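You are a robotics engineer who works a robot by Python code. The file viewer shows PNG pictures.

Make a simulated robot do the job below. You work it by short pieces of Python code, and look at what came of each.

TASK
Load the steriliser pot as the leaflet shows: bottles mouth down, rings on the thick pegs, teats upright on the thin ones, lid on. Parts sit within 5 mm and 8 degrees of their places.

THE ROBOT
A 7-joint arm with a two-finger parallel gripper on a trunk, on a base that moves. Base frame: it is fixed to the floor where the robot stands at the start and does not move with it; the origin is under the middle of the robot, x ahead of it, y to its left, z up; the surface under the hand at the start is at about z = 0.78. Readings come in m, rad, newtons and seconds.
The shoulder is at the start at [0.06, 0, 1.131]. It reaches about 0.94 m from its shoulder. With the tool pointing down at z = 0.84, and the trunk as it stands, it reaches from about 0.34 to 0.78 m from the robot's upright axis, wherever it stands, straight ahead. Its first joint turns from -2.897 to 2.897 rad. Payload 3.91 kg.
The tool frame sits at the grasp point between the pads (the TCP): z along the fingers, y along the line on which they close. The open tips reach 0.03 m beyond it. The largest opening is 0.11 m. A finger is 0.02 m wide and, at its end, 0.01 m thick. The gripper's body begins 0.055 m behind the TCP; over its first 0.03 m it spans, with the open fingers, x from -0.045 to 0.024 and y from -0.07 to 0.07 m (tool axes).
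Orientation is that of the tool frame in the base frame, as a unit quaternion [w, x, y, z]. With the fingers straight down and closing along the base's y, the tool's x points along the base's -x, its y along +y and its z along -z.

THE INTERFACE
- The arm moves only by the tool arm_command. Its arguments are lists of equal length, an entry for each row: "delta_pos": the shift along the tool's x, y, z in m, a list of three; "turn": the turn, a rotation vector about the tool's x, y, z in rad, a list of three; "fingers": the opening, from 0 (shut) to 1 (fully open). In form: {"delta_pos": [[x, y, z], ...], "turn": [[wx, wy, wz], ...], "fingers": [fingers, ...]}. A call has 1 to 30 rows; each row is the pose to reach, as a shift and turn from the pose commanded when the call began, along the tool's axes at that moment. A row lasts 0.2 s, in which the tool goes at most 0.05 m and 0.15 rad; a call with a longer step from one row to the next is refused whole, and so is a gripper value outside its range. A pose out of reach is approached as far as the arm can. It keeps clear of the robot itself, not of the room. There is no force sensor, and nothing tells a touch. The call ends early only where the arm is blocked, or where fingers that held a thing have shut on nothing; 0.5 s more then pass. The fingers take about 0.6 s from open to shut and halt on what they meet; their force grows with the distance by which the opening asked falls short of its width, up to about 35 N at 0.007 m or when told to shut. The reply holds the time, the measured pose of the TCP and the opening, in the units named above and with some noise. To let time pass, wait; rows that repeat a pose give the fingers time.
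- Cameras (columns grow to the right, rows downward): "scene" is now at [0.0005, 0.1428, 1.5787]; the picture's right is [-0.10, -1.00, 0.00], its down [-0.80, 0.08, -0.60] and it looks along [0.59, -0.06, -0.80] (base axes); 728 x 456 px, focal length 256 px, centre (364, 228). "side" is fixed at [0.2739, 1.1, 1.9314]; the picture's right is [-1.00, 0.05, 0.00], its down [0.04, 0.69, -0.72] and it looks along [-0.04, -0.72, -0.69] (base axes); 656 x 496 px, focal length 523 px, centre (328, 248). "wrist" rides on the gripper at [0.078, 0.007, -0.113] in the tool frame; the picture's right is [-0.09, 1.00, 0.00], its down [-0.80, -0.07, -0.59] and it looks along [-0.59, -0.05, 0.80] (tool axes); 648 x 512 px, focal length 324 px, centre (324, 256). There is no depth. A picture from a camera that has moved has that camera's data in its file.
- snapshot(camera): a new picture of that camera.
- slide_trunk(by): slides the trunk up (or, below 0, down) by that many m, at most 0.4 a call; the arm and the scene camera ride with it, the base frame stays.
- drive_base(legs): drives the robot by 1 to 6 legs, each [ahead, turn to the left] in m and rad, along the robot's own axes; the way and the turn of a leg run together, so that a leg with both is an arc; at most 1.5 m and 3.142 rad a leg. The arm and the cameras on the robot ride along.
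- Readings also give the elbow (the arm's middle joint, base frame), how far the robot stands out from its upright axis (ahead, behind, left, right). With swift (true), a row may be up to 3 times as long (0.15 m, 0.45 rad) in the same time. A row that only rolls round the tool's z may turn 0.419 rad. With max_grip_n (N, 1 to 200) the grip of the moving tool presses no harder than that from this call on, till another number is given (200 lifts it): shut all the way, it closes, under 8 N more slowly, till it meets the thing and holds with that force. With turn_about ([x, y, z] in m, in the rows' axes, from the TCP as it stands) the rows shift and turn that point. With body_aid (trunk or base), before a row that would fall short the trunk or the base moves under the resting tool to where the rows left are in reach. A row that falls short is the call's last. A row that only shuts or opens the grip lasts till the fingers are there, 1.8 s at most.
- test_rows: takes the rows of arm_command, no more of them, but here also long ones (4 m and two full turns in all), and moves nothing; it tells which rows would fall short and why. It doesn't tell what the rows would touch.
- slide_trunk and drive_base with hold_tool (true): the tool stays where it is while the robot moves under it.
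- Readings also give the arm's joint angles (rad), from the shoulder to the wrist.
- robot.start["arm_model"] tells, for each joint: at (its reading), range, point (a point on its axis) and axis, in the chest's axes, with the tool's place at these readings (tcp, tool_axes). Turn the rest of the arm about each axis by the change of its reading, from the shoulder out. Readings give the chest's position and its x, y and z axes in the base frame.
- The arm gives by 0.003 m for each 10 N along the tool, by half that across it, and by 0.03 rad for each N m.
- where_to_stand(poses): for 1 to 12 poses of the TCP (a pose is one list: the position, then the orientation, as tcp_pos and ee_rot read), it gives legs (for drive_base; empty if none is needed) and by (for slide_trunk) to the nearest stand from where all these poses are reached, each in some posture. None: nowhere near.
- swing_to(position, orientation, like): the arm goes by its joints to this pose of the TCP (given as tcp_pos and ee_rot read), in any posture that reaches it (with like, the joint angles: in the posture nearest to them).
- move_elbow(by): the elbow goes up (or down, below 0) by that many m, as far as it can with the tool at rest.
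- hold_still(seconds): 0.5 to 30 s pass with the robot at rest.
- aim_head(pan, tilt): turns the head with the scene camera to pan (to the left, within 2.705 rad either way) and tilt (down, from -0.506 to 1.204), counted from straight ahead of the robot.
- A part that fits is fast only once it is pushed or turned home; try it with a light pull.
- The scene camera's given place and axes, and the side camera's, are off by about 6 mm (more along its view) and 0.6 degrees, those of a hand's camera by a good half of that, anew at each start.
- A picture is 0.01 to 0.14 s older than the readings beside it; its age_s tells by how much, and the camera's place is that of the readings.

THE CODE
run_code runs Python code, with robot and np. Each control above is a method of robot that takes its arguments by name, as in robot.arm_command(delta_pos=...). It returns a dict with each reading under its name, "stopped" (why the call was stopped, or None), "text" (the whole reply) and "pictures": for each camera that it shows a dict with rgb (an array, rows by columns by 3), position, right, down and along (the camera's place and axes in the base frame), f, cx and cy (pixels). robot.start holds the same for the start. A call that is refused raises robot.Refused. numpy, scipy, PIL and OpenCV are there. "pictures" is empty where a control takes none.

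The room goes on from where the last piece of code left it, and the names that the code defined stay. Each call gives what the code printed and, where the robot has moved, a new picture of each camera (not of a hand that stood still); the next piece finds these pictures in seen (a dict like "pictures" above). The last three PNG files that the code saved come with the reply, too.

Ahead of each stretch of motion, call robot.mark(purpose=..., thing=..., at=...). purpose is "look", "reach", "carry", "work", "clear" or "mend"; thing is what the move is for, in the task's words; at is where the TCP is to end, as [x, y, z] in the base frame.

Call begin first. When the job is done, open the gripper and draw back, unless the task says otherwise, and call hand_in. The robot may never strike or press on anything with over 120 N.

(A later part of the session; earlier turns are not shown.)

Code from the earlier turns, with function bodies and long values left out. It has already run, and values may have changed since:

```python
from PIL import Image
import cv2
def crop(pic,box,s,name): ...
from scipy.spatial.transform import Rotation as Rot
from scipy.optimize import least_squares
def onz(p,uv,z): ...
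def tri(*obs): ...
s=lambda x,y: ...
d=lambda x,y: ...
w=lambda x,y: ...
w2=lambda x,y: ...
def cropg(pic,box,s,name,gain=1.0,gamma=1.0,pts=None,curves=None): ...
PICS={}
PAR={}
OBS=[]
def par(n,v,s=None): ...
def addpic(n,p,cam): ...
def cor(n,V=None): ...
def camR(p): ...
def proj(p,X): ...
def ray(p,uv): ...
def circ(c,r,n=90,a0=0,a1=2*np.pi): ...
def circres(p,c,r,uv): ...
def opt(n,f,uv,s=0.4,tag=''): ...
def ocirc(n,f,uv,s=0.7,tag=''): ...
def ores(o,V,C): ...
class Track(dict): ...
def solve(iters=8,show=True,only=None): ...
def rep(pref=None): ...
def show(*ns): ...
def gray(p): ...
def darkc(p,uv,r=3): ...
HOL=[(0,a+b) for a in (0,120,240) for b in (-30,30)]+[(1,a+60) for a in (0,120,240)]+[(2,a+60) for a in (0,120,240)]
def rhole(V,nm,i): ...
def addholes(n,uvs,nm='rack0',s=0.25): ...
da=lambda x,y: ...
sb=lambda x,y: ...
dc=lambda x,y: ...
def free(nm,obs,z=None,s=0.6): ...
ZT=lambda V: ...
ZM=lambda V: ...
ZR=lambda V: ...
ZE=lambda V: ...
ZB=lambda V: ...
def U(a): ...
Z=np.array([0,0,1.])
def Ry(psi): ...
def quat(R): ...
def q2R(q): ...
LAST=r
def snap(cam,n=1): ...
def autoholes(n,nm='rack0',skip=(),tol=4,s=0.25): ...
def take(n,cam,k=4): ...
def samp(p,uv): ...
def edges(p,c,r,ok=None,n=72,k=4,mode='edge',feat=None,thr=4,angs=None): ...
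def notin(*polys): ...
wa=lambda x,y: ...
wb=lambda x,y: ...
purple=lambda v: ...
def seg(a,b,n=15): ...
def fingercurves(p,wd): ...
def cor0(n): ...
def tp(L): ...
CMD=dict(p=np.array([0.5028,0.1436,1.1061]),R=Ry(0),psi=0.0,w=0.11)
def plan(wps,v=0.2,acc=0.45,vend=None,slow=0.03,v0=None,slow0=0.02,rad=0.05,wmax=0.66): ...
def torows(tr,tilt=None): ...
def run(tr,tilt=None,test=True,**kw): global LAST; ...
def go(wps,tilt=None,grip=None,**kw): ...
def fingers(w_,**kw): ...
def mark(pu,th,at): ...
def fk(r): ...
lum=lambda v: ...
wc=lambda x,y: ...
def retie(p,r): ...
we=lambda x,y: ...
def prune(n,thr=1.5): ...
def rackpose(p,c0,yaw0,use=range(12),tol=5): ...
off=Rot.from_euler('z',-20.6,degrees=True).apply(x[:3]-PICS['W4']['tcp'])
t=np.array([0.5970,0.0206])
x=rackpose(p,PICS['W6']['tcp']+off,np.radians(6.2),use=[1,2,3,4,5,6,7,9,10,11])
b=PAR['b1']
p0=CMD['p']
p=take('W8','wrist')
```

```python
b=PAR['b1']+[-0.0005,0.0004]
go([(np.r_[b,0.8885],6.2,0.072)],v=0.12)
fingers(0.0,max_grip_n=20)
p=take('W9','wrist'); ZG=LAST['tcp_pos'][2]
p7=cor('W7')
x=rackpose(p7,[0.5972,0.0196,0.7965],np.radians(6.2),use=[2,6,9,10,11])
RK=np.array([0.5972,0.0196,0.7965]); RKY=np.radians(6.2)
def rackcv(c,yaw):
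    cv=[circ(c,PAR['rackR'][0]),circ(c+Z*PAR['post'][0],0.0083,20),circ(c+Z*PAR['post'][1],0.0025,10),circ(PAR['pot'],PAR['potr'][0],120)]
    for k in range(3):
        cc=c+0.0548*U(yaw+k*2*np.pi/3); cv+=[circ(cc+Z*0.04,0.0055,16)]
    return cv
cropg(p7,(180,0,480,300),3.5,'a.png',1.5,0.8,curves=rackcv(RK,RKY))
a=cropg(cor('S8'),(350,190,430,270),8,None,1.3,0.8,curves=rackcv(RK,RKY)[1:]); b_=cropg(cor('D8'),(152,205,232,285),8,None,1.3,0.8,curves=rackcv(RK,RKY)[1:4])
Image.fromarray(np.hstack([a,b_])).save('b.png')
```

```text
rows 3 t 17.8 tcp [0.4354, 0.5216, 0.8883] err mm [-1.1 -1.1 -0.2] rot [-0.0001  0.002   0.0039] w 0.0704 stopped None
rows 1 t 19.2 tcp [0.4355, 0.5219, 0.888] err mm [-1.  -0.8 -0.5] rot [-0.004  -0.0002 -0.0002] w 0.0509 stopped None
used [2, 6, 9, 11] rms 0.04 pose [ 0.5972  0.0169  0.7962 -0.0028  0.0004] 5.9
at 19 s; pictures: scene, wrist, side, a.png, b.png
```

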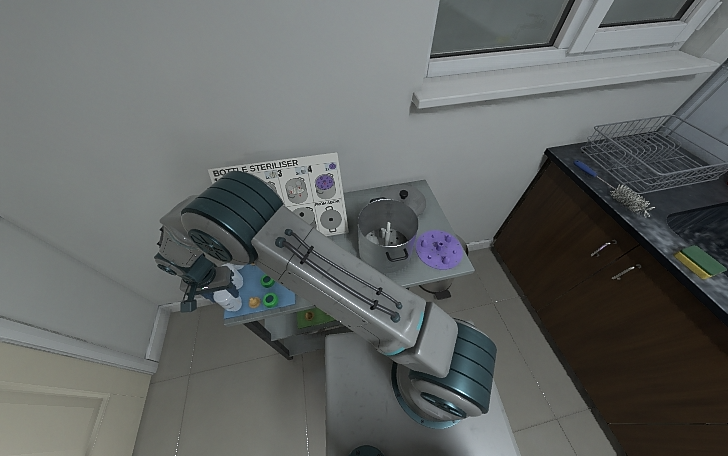

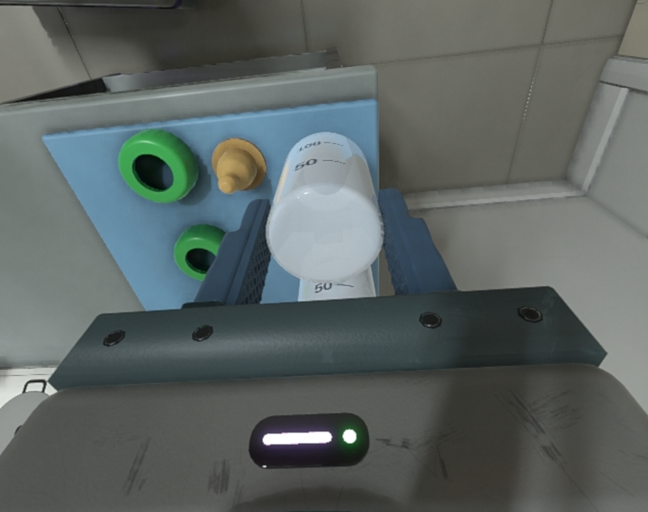

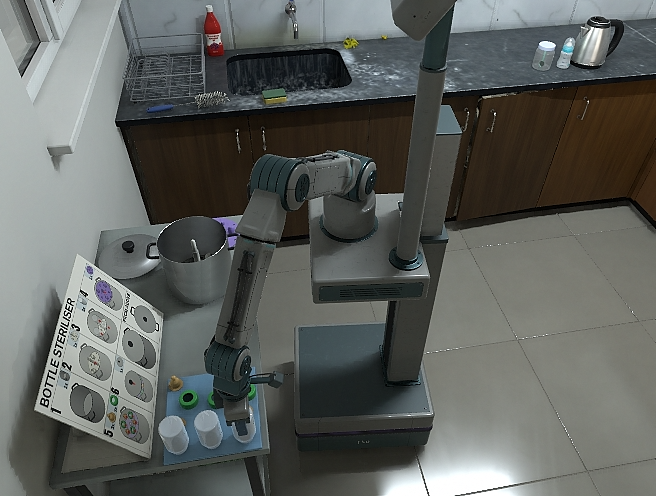

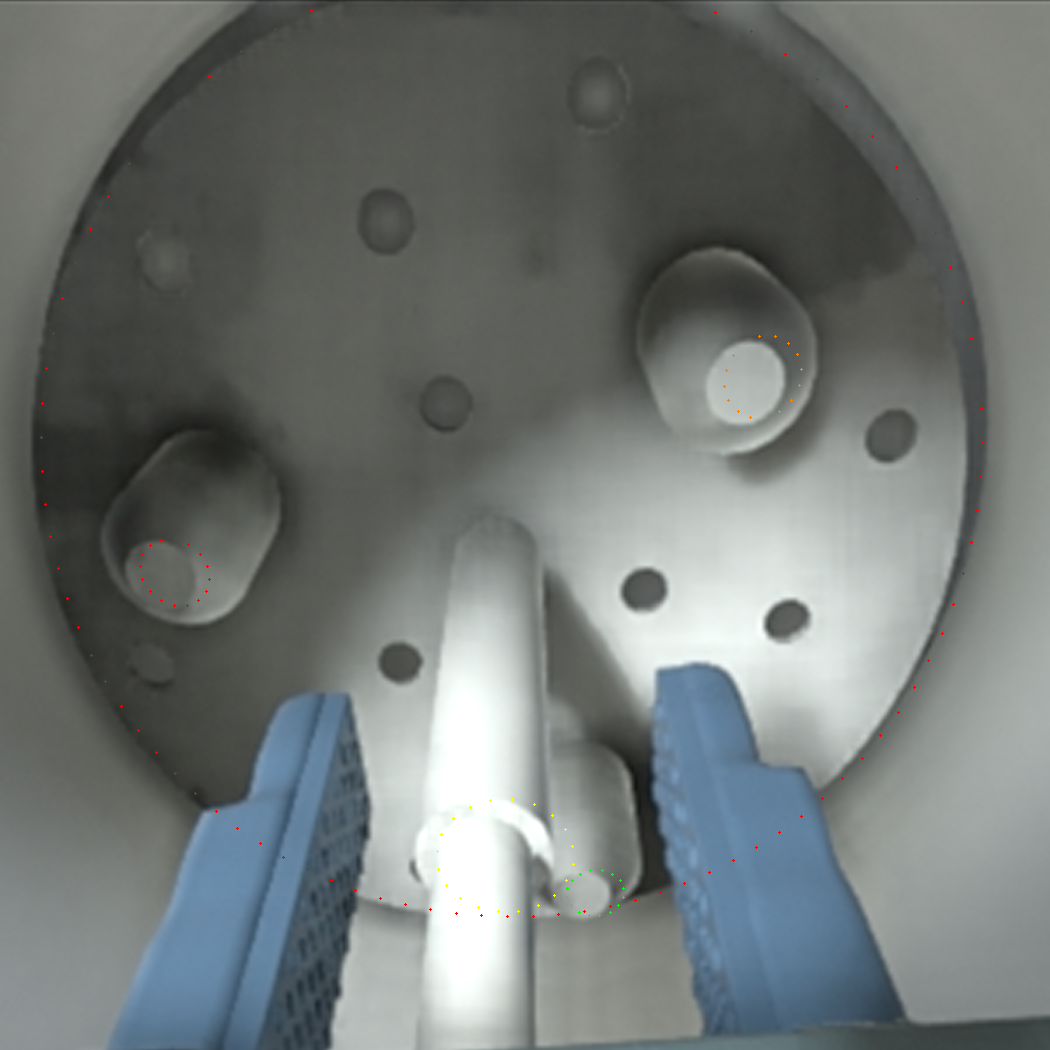

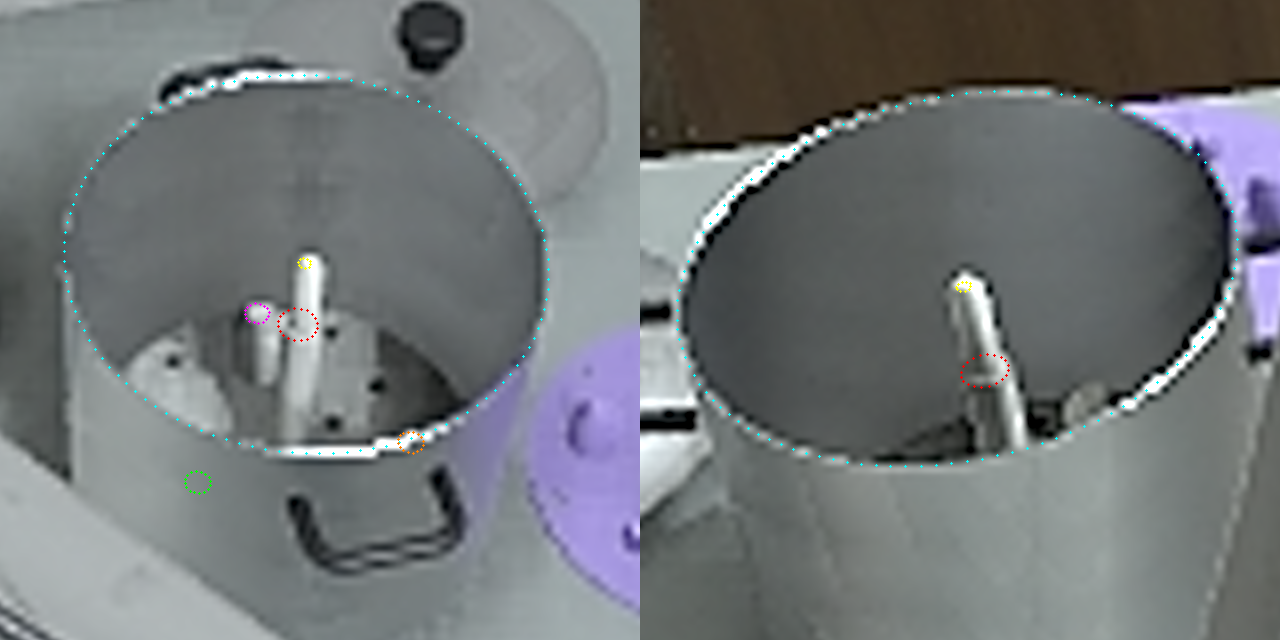

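```python
RK=np.array([0.5972,0.0170,0.7963]); RKY=np.radians(5.9)
PEG=[RK[:2]+0.0548*U(RKY+k*2*np.pi/3)[:2] for k in range(3)]
def fitc(p,e,c0,r,freez=False,freer=False):
    def un(x): return np.array([x[0],x[1],x[2] if freez else c0[2]]),(x[3] if freer else r)
    rr=least_squares(lambda x:np.r_[circres(p,*un(x),e),(x[2]-c0[2])*1,(x[3]-r)*1],np.r_[c0,r],loss='soft_l1',f_scale=0.4,x_scale=1e-3)
    c,r2=un(rr.x); return c,r2,float(np.median(np.abs(rr.fun))),len(e)
def inhand_bottle(p,psi):
    c0=p['tcp']-Z*0.009
    e=edges(p,c0,0.0257,angs=psi+np.r_[-75:76:5],k=6,thr=2); c,r,res,n=fitc(p,e,c0,0.0257)
    print('bottle in hand',(p['Rt'].T@(c-p['tcp'])*1e3).round(1),res,n); return p['Rt'].T@(c-p['tcp']),c,e
o,c,e=inhand_bottle(cor('W9'),6.2)
cropg(cor('W9'),(240,110,410,300),5,'a.png',curves=[circ(c,0.0257),circ(c-Z*0.072,0.0257)],pts=list(e))
t=PEG[0]+[0,0.001]-(Ry(6)@o)[:2]; p0=CMD['p']; print(t)
mark('carry','bottle',np.r_[t,0.9])
go([(np.r_[p0[:2],1.07],6.2,0,(0.13,0.14)),(np.r_[t,1.11],6,0,(0.08,0.05)),(np.r_[t,0.955],6,0)],v=0.22,v0=0.1,vend=0.12,slow=0.11)
p=take('W10','wrist'); take('S10','scene')
o2,c,e=inhand_bottle(p,6)
cropg(p,(180,0,480,300),3.5,'b.png',1.3,0.8,curves=rackcv(RK,RKY)+[circ(c,0.0257),circ(c-Z*0.072,0.0257)])
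```

```text
bottle in hand [-2.3 -0.2  9. ] 0.37487541272775154 29
[0.6494 0.0236]
rows 23 t 24.2 tcp [0.6482, 0.0233, 0.9552] err mm [-1.2 -0.3  0.2] rot [-0.002  -0.0001  0.0033] w 0.0509 stopped None
bottle in hand [-2.2 -0.2  9. ] 0.049580666582359274 31
at 24 s; pictures: scene, wrist, side, a.png, b.png
```

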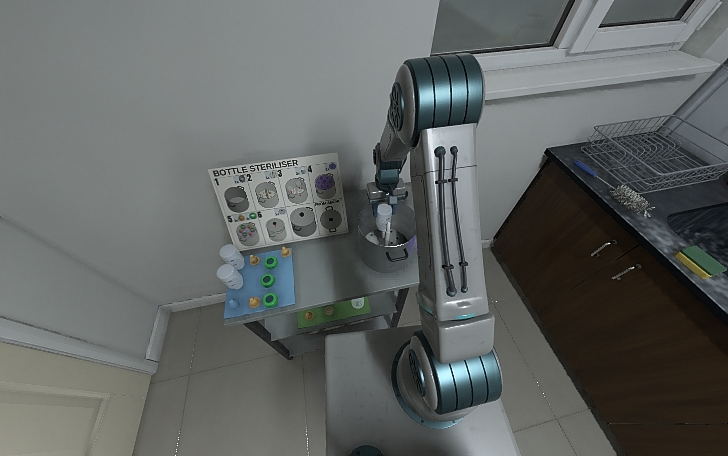

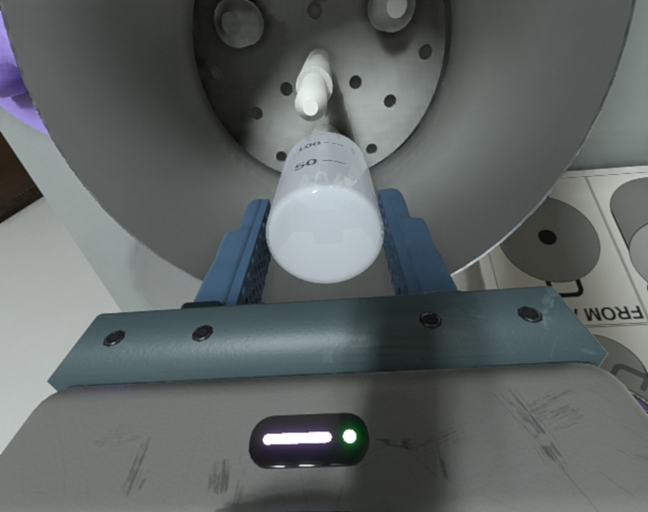

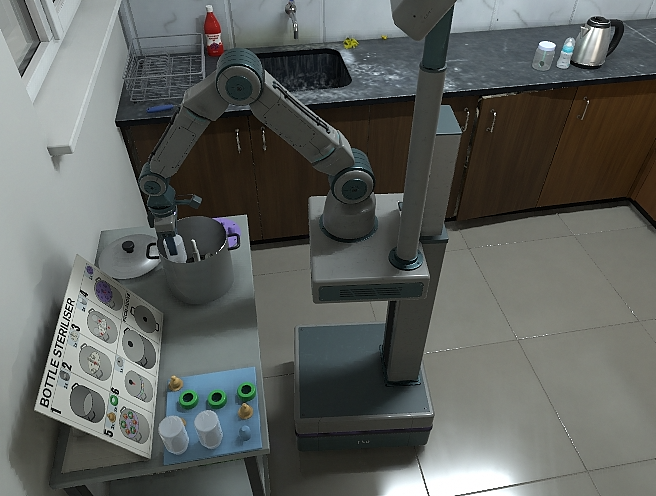

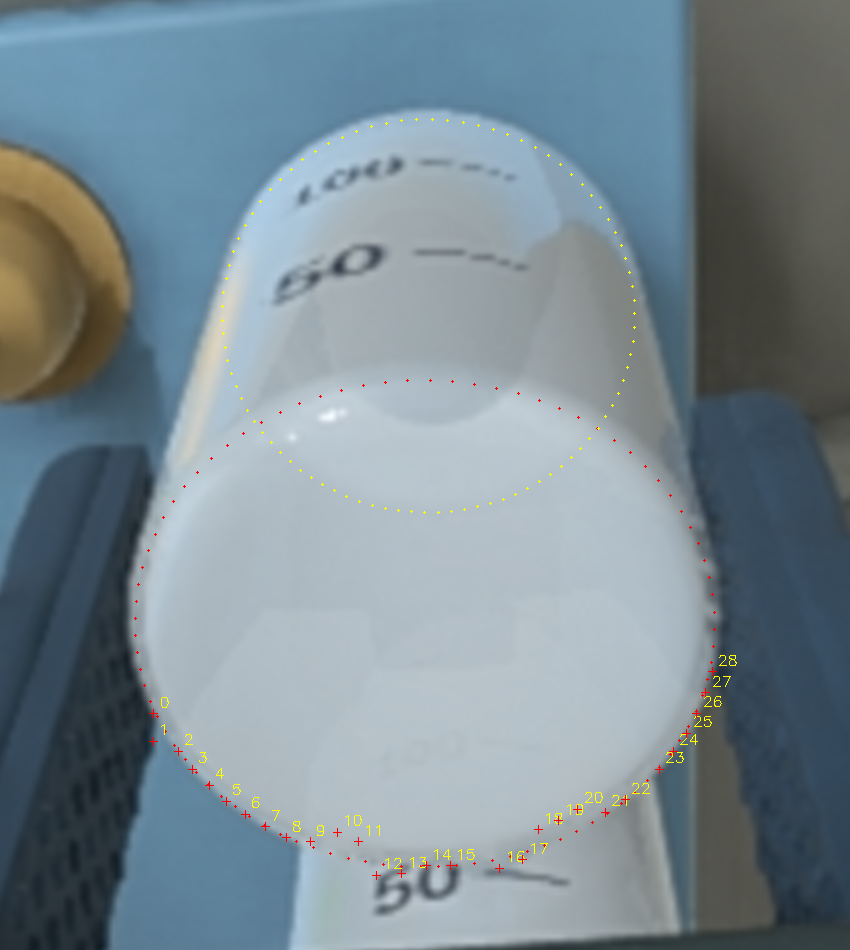

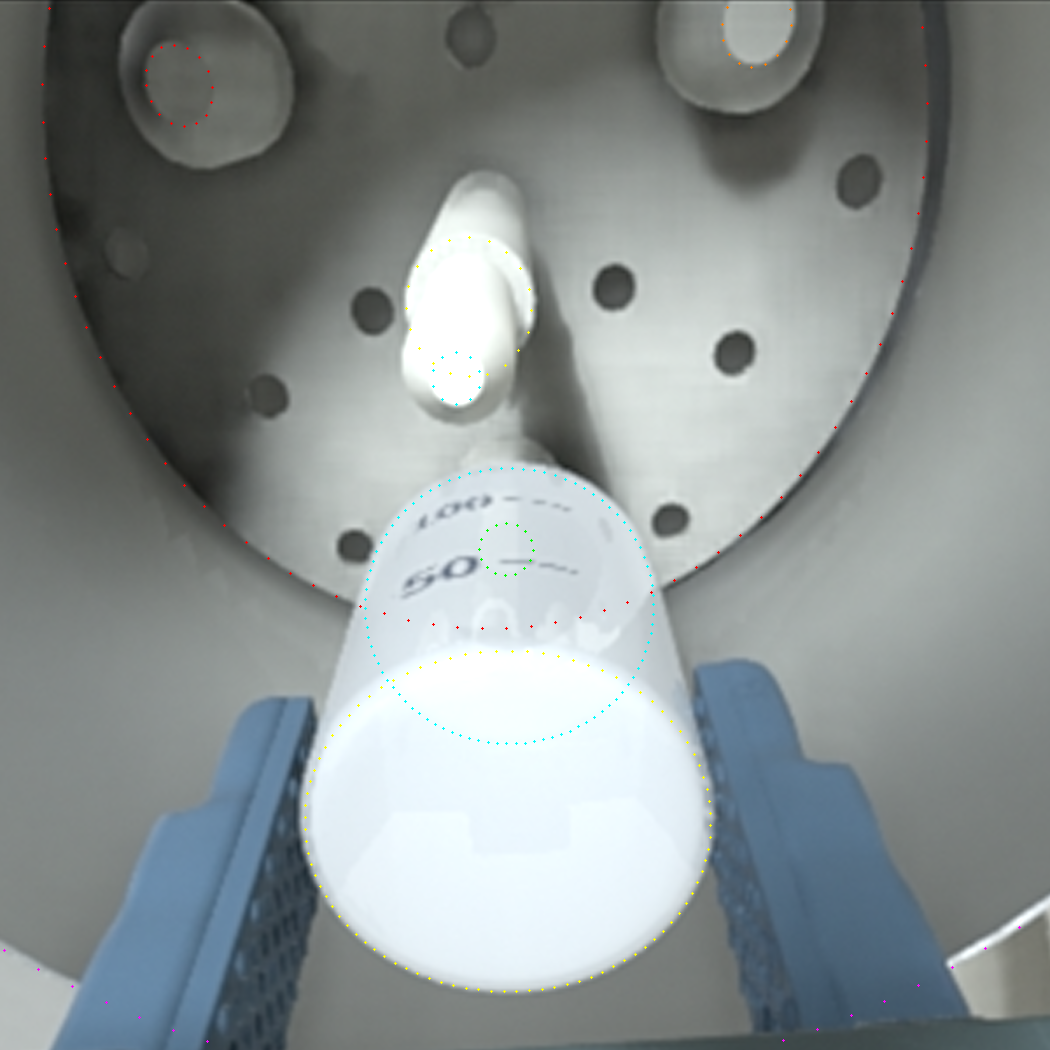

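```python
t=np.array([0.6505,0.0236])
go([(np.r_[t,0.8995],6,0)],v=0.08,vend=0.03,slow=0.01)
p=take('W11','wrist'); o2,c,e=inhand_bottle(p,6); print(c,PEG[0])
cropg(p,(180,0,480,300),3.5,'b.png',1.1,0.9,curves=rackcv(RK,RKY)+[circ(c,0.0257),circ(c-Z*0.072,0.0257)])
cropg(take('D11','side'),(150,360,275,470),8,'a.png',1.2,0.9,curves=[circ(np.r_[PAR['b1'],0.784+h],0.01,20) for h in (0,0.03)])
```

```text
rows 6 t 25.8 tcp [0.6495, 0.0236, 0.8999] err mm [-1.   0.   0.4] rot [-0.002  -0.0001  0.0033] w 0.0509 stopped None
bottle in hand [-2.3 -0.2  9. ] 0.08960415803131683 31
[0.6518 0.0237 0.8909] [0.6517 0.0226]
at 26 s; pictures: scene, wrist, side, b.png, a.png
```

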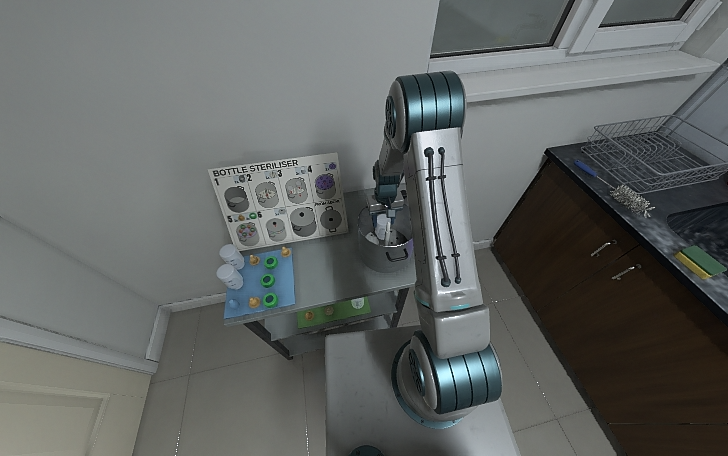

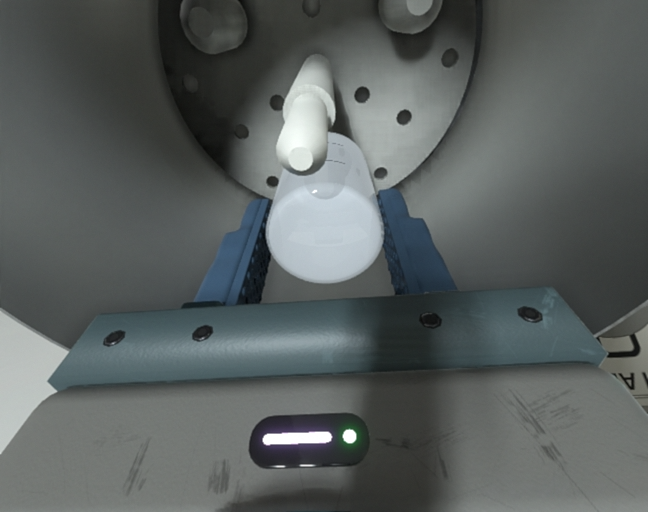

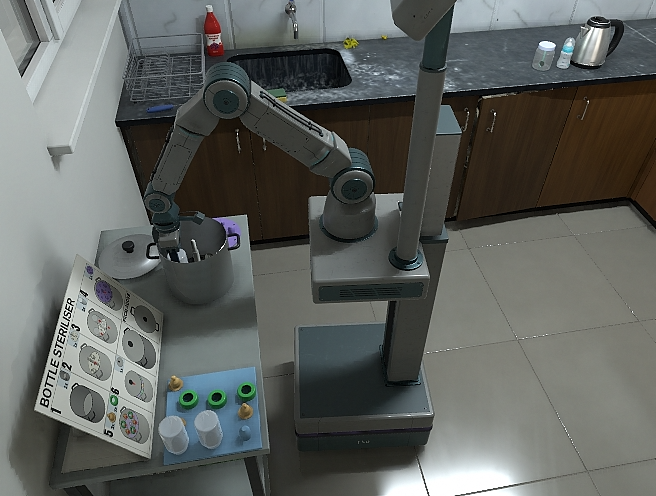

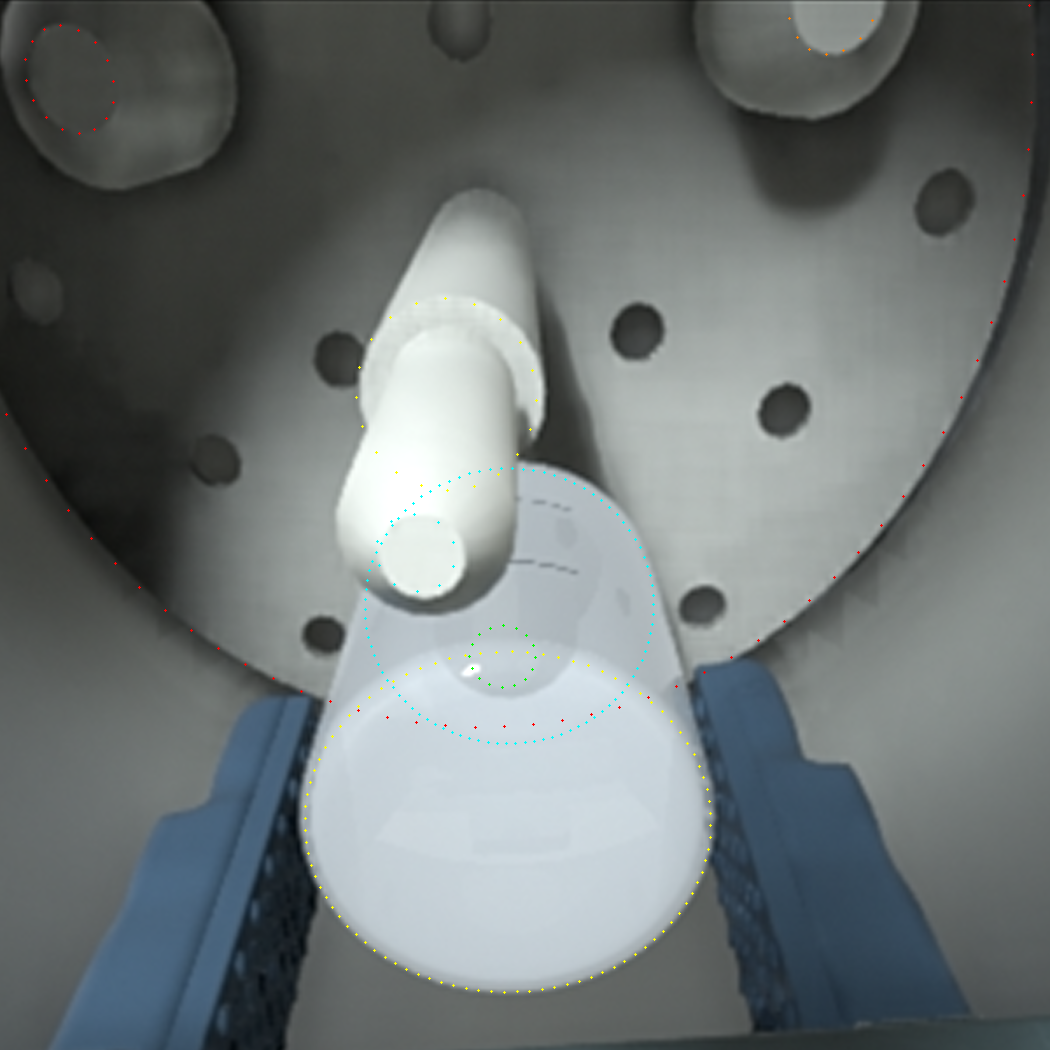

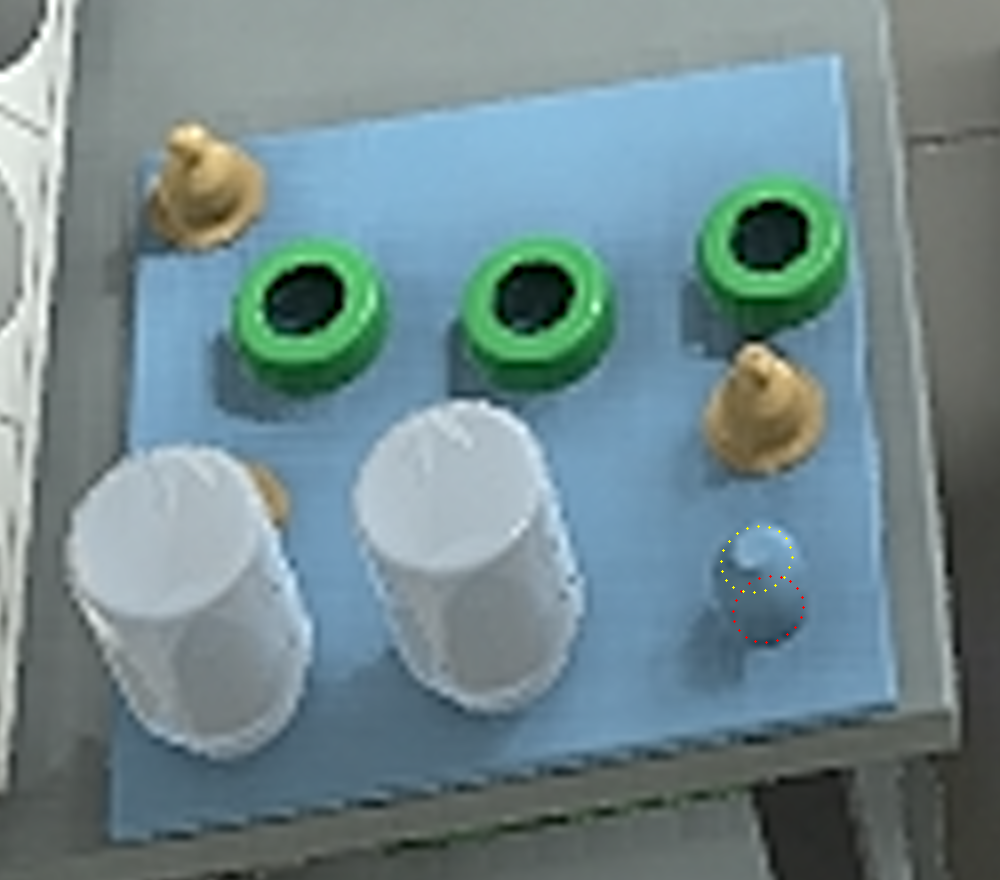

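```python
def release(w1,w2): return run([(CMD['p'].copy(),CMD['psi'],w1),(CMD['p'].copy(),CMD['psi'],w2)],test=False)
mark('clear','bottle',CMD['p'])
fingers(0.063)
p=take('W12','wrist'); o2,c,e=inhand_bottle(p,6); print(c,PEG[0])
cropg(p,(180,0,480,300),3,'b.png',1.1,0.9,curves=rackcv(RK,RKY)+[circ(c,0.0257),circ(c-Z*0.072,0.0257)])
assert np.linalg.norm(c[:2]-PEG[0])<0.004
b=PAR['b2']+[0,0.0005]; p0=CMD['p']
mark('reach','bottle',np.r_[b,0.8885])
go([(np.r_[p0[:2],1.04],6,0.063,(0.045,0.06)),(np.r_[b,1.0],-20,0.072,(0.12,0.06)),(np.r_[b,0.8885],-20,0.072)],v=0.22,v0=0.1,slow0=0.03,vend=0.1,slow=0.045)
p=take('W13','wrist'); o,c,e=inhand_bottle(p,-20); print(c)
```

```text
rows 1 t 26.4 tcp [0.6495, 0.0237, 0.8999] err mm [-1.   0.1  0.4] rot [-0.0021  0.0019 -0.0047] w 0.0629 stopped None
bottle in hand [-0.4  0.1  9. ] 0.12948658235191862 31
[0.6499 0.0239 0.8909] [0.6517 0.0226]
rows 21 t 31.1 tcp [0.5116, 0.5307, 0.8878] err mm [ 0.5 -0.8 -0.7] rot [-0.0013  0.0043  0.0033] w 0.0718 stopped None
bottle in hand [-2.6 -0.3  9. ] 0.28614386357705945 29
[0.5139 0.5295 0.8788]
at 31 s; pictures: scene, wrist, side, b.png
```

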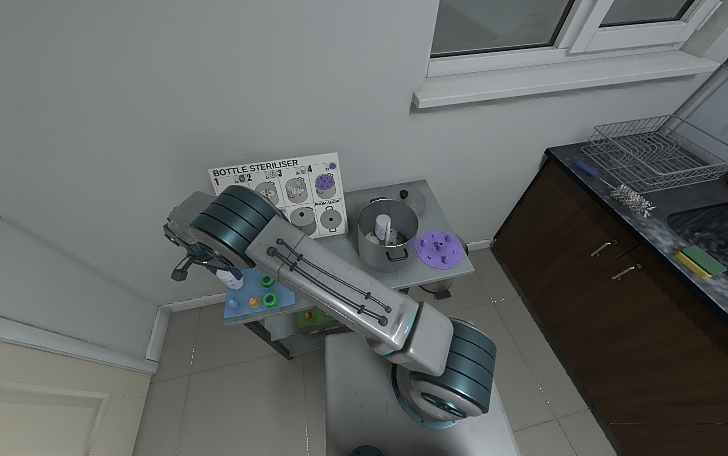

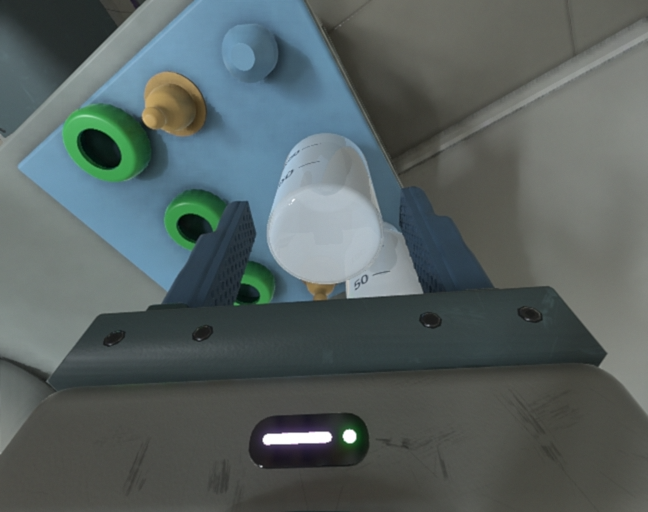

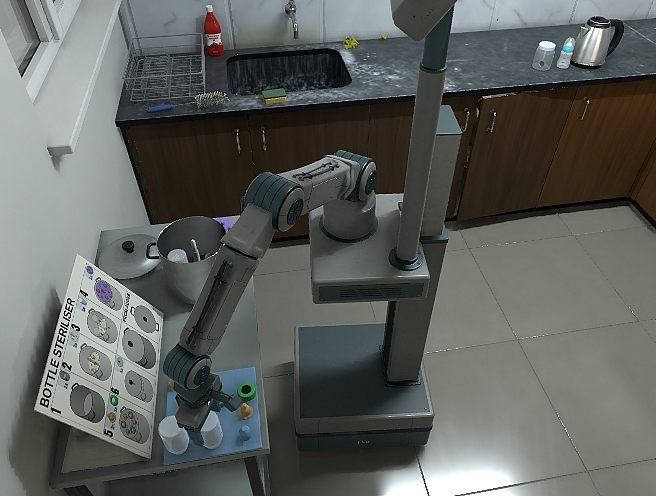

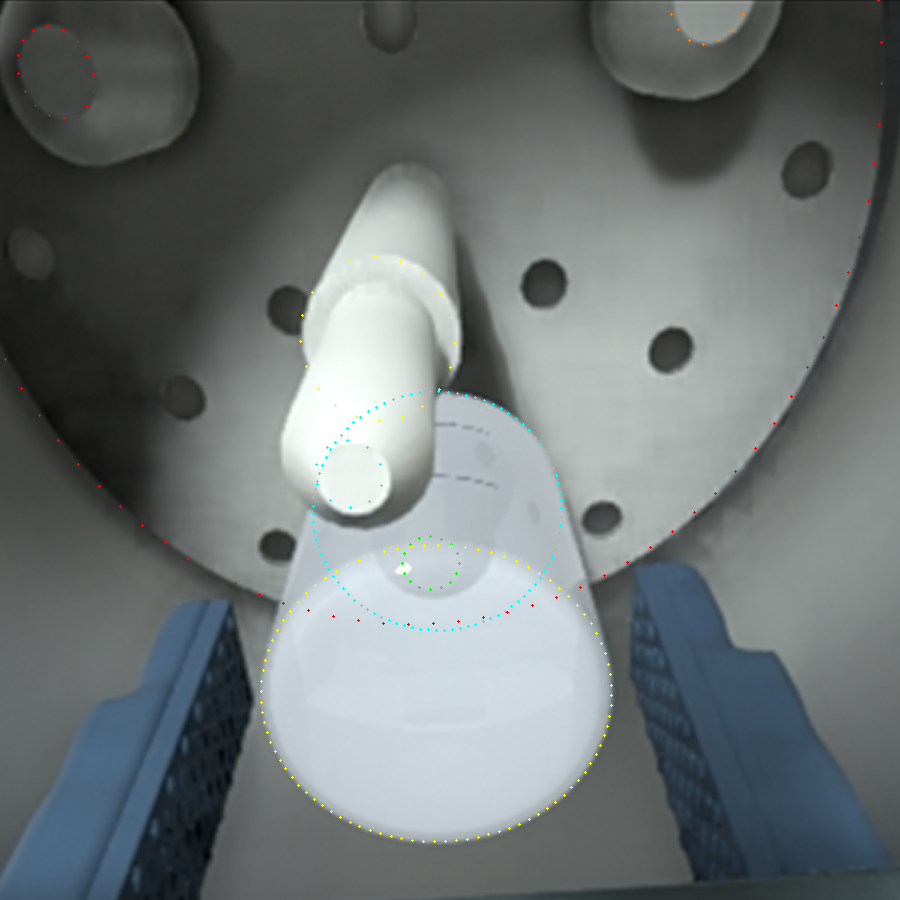

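```python
fingers(0.0,max_grip_n=20); ZG=LAST['tcp_pos'][2]
p=take('W14','wrist'); o,c,e=inhand_bottle(p,-20); o=o+[0.0008,0,0]
ps=-54; t=PEG[1]+[0,0.001]-(Ry(ps)@o)[:2]; p0=CMD['p']; print(t)
mark('carry','bottle',np.r_[t,0.899])
go([(np.r_[p0[:2],1.075],-20,0,(0.125,0.14)),(np.r_[t,1.11],ps,0,(0.08,0.05)),(np.r_[t,0.953],ps,0)],v=0.22,v0=0.1,slow0=0.03,vend=0.12,slow=0.11)
p=take('W15','wrist')
o2,c,e=inhand_bottle(p,ps); print(c,PEG[1])
cropg(p,(180,0,480,300),3,'b.png',1.1,0.8,curves=rackcv(RK,RKY)+[circ(c,0.0257),circ(c-Z*0.072,0.0257)])
```

```text
rows 1 t 32.7 tcp [0.5115, 0.5302, 0.8883] err mm [ 0.4 -1.3 -0.2] rot [0.0007 0.0039 0.0033] w 0.0509 stopped None
bottle in hand [-2.2 -0.3  9. ] 0.1450906232682454 28
[0.5645 0.0637]
rows 22 t 37.5 tcp [0.5629, 0.0643, 0.954] err mm [-1.6  0.6  1. ] rot [-0.0045  0.      0.0027] w 0.0509 stopped None
bottle in hand [-2.3 -0.3  9. ] 0.10758899862517061 31
[0.564  0.0623 0.945 ] [0.5651 0.0614]
at 38 s; pictures: scene, wrist, side, b.png
```

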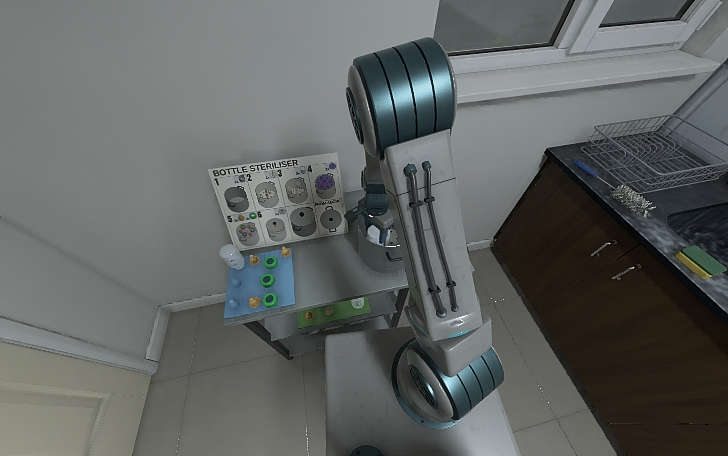

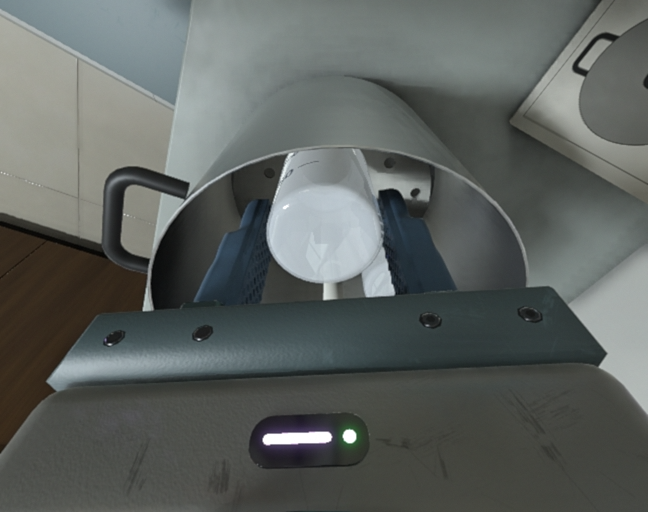

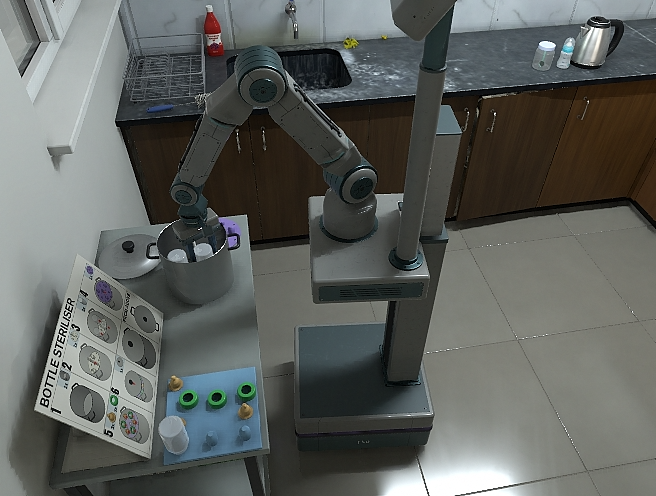

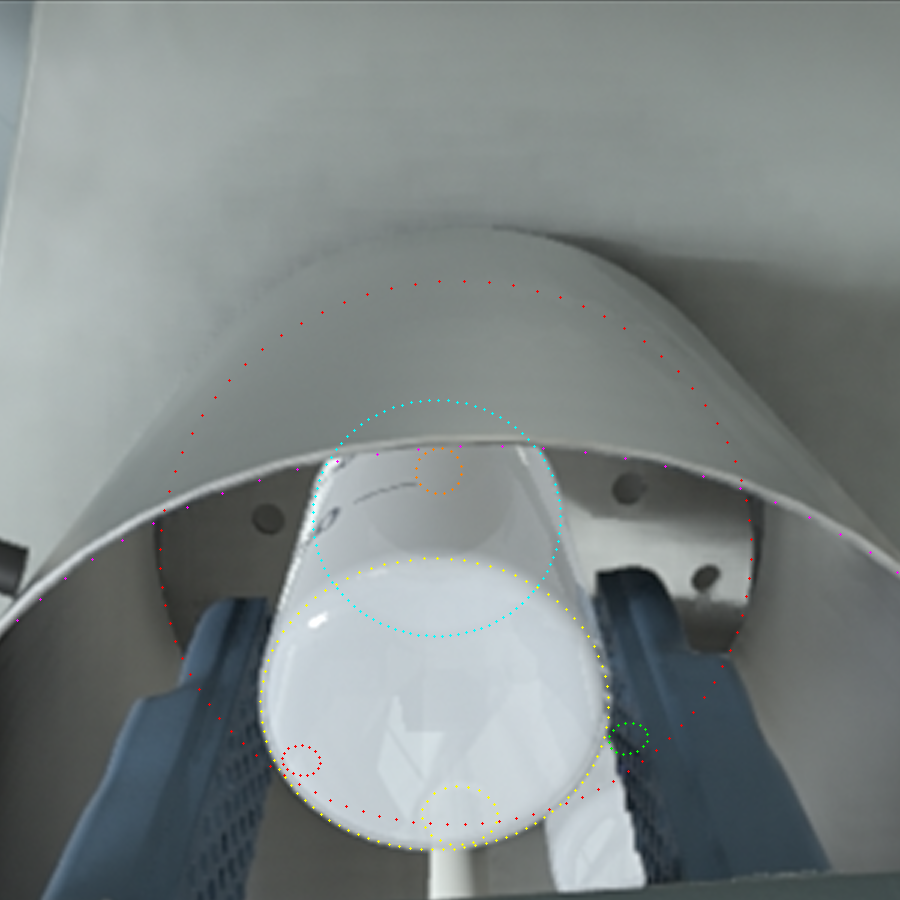

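```python
def handpoly(p,wd):
    Ps=[]
    for sg in (1,-1):
        L=np.array([[x,sg*(wd/2+y),z] for x in(-.011,.011) for y,z in[(0,.031),(0.011,.031),(0.017,.008),(0.017,-.055),(0,-.055)]])
        Ps.append(cv2.convexHull(np.float32(proj(p,p['tcp']+L@p['Rt'].T)))[:,0])
    Ps.append([(0,480),(45,375),(88,310),(562,284),(620,350),(648,420),(648,512),(0,512)])
    return Ps
def okp(p,*extra): return notin(*handpoly(p,p['reading']['width']),*extra)
p=cor('W15'); e=edges(p,PAR['pot'],PAR['potr'][0],okp(p,[(280,130),(370,130),(370,170),(280,170)]),mode='ridge',k=5,thr=3,n=90)
ocirc('W15',lambda V:(V['pot'],V['potr'][0]),e,0.7,'rim')
par('rack1',np.r_[RK,RKY],0.01)
autoholes('W10','rack1',skip=(3,4,5,10),tol=2.5); autoholes('W11','rack1',skip=(3,4,5,10),tol=2.5); autoholes('W7','rack1',skip=(0,1,3,4,5,7,8,10),tol=2.5); autoholes('W15','rack1',skip=(0,2,3,4,5,8,9,10,11),tol=3)
solve(4); show('c_wrist','pot','potr','rack1','rack0','zt','p_W15')
cropg(cor('W15'),(120,110,560,320),3,'b.png',curves=[circ(PAR['pot'],PAR['potr'][0],200)],pts=list(e))
```

```text
W10 [(0, array([-0. , -0.9])), (1, array([ 0.1, -0.9])), (2, array([ 0. , -0.7])), (6, array([ 0.3, -0.8])), (8, array([-0.5, -0.7])), (9, array([ 0.3, -0.9])), (11, array([-0. , -0.8]))]
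W11 [(0, array([ 0.5, -0.7])), (1, array([ 0.6, -0.7])), (2, array([ 1.4, -1.5])), (6, array([ 1. , -0.4])), (9, array([ 0.9, -0.8])), (11, array([-0.1, -1. ]))]
W7 [(2, array([-0.3, -0.2])), (6, array([-0.3, -0.2])), (9, array([-0.1, -0. ])), (11, array([-0.1, -0. ]))]
W15 [(1, array([-0.2, -1. ])), (6, array([-0.4, -0.9])), (7, array([-0.4, -0.7]))]
W0/holes 0.09; D0/holes 0.08; S0/holes 0.07; S0/tc1 0.65; D0/tc1 0.35; S0/tc3 0.61; D0/tc3 0.51; S0/mc1 0.23; D0/mc1 0.11; W0/mc1 0.04; S0/mc2 0.48; D0/mc2 0.24; S0/mc3 0.60; D0/mc3 0.43; S0/ring1 0.41; D0/ring1 0.11; W0/ring1 0.08; S0/ring2 0.32; D0/ring2 0.26; W0/ring2 0.26; S0/ring3 0.31; D0/ring3 0.13; W0/ring3 0.05; S0/teat1 0.36; W0/teat1 0.10; S0/teat2 0.03; W0/teat2 0.26; S0/teat3 0.41; D0/teat3 0.10; S0/knob 0.25; D0/knob 0.22; D0/rim 0.38; S0/rim 0.26; W0/rim 0.78; W0/post 0.53; D0/post 0.23; D0/b1 0.34; D0/b2 0.32; D0/b3 0.24; S0/b1 0.59; S0/b2 0.68; S0/b3 0.90; S0/trayR 0.41; W0/trayR 0.33; D0/trayR 0.25; S0/hub 0.17; W0/hub 0.26; D0/lid 0.33; S0/lid 0.39; D0/potb 0.34; S0/potb 0.20; W0/potb 0.51; W1/holes 0.09; S1/holes 0.08; W1/rim 0.15; W1/hub 0.33; W1/mc3 0.28; W1/teat 0.13; W1/ring 0.14; W1/trayR 0.25; F/fing 0.56; W2/holes 0.13; W2/rackR 0.16; W2/peg 0.32; W2/post 0.20; W2/mc3 0.36; W2/teat 0.18; W3/holes 0.10; W15/rim 0.64; W10/holes 0.17; W11/holes 0.22; W7/holes 0.10; W15/holes 0.10
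c_wrist [ 0.0006 -0.0007  0.0018  0.0007 -0.0079  0.0008] +- [0.0003 0.0003 0.001  0.0014 0.0012 0.0014]
pot [0.5962 0.0205 0.9494] +- [0.0005 0.0004 0.0009]
potr [0.095  0.0953] +- [0.0003 0.001 ]
rack1 [0.5968 0.0172 0.797  0.1022] +- [0.0005 0.0003 0.001  0.002 ]
rack0 [0.5418 0.23   0.7928 0.4657] +- [0.0005 0.0003 0.0011 0.0017]
zt [0.7811] +- [0.0018]
p_W15 [ 0.0001  0.0004  0.     -0.0006 -0.0001  0.0002] +- [0.0003 0.0003 0.0003 0.001  0.001  0.0011]
at 38 s; pictures: b.png
```

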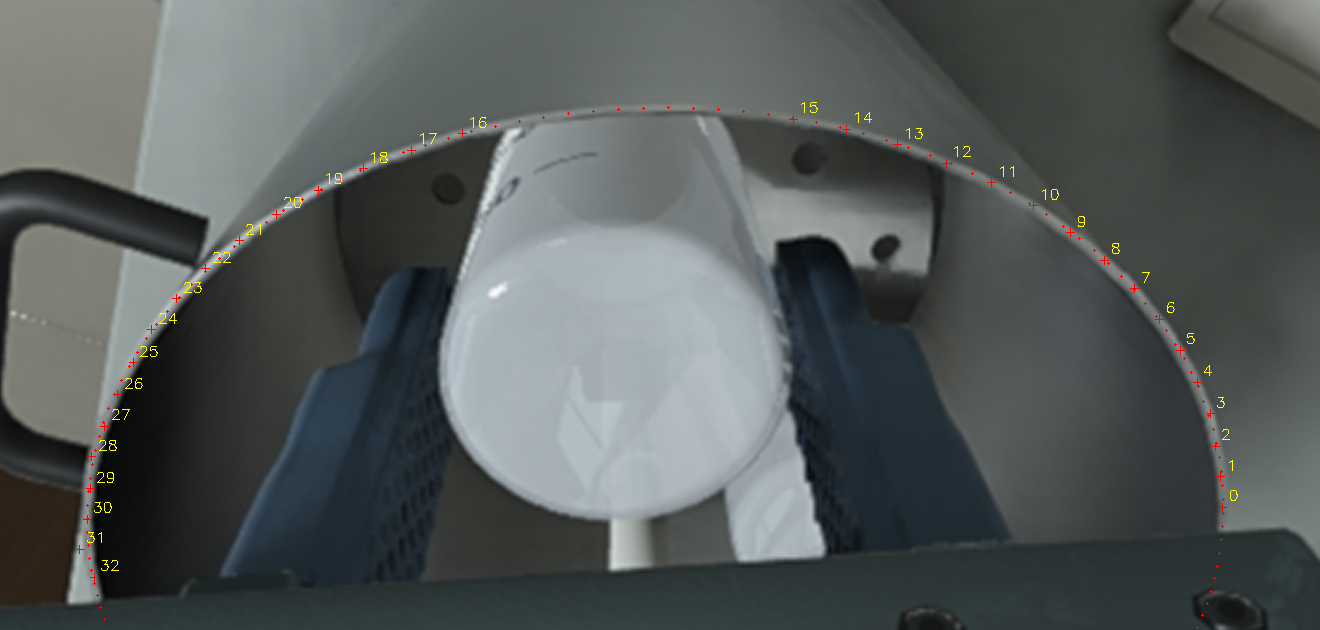

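```python
RK=PAR['rack1'][:3].copy(); RKY=PAR['rack1'][3]; PEG=[RK[:2]+0.0548*U(RKY+k*2*np.pi/3)[:2] for k in range(3)]
t=CMD['p'][:2]+[0.001,-0.0003]
go([(np.r_[t,0.898],ps,0)],v=0.08,vend=0.03,slow=0.01)
p=take('W16','wrist'); o2,c,e=inhand_bottle(p,ps); print(c,PEG[1])
assert abs(LAST['tcp_pos'][2]-0.898)<0.003 and abs(o2[0]+0.0023)<0.0015
mark('clear','bottle',CMD['p'])
fingers(0.063)
p=take('W17','wrist'); o2,c,e=inhand_bottle(p,ps); print(c,PEG[1])
```

```text
rows 6 t 39.0 tcp [0.5646, 0.0634, 0.8996] err mm [-0.9  0.   1.6] rot [-0.0045  0.      0.0027] w 0.0509 stopped None
bottle in hand [-2.1 -0.4  9. ] 0.4097422428599853 31
[0.5655 0.0614 0.8906] [0.5647 0.0616]
rows 1 t 39.6 tcp [0.5647, 0.0635, 0.8997] err mm [-0.8  0.1  1.7] rot [-0.0045  0.      0.0027] w 0.0629 stopped None
bottle in hand [-1.6 -2.   9. ] 0.9806216789403277 31
[0.5641 0.061  0.8907] [0.5647 0.0616]
at 40 s; pictures: scene, wrist, side
```

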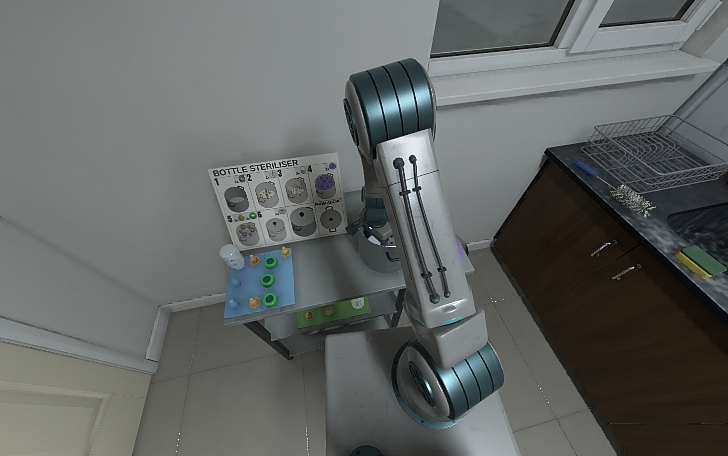

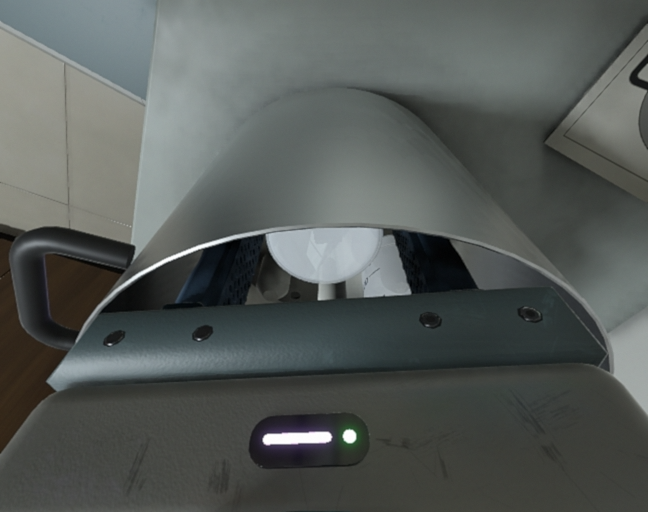

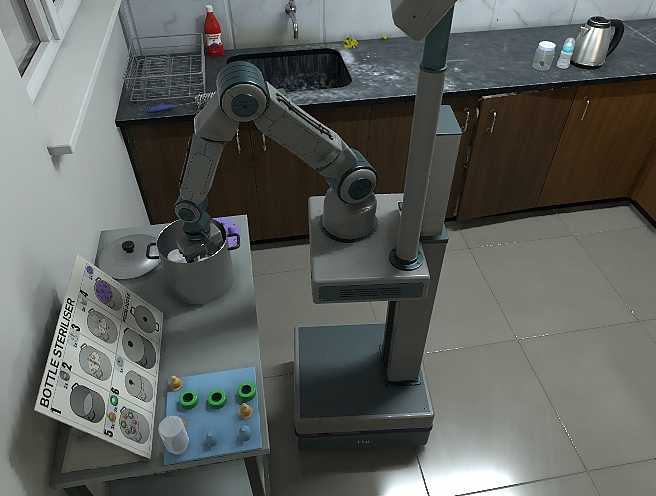

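```python
b=PAR['b3']+[0.0015,0.0]; p0=CMD['p']; print(b)
mark('reach','bottle',np.r_[b,0.89])
go([(np.r_[p0[:2],1.04],ps,0.063,(0.045,0.06)),(np.r_[b,1.0],8,0.072,(0.12,0.06)),(np.r_[b,0.8895],8,0.072)],v=0.22,v0=0.1,slow0=0.03,vend=0.1,slow=0.045)
p=take('W18','wrist'); o,c,e=inhand_bottle(p,8); print(c)
take('S18','scene'); take('D18','side')
cv=[circ(np.r_[q,0.890],0.026,40) for q in PEG[:2]]
a=cropg(cor('S18'),(350,190,430,270),8,None,1.3,0.8,curves=cv); b_=cropg(cor('D18'),(152,205,232,285),8,None,1.3,0.8,curves=cv)
Image.fromarray(np.hstack([a,b_])).save('b.png')
```

```text
[0.587  0.5394]
rows 20 t 44.1 tcp [0.5873, 0.5397, 0.8887] err mm [ 0.3  0.3 -0.8] rot [ 0.0016  0.0061 -0.0036] w 0.0719 stopped None
bottle in hand [-1.  1.  9.] 0.12085255901460967 31
[0.5881 0.5408 0.8797]
at 44 s; pictures: scene, wrist, side, b.png
```

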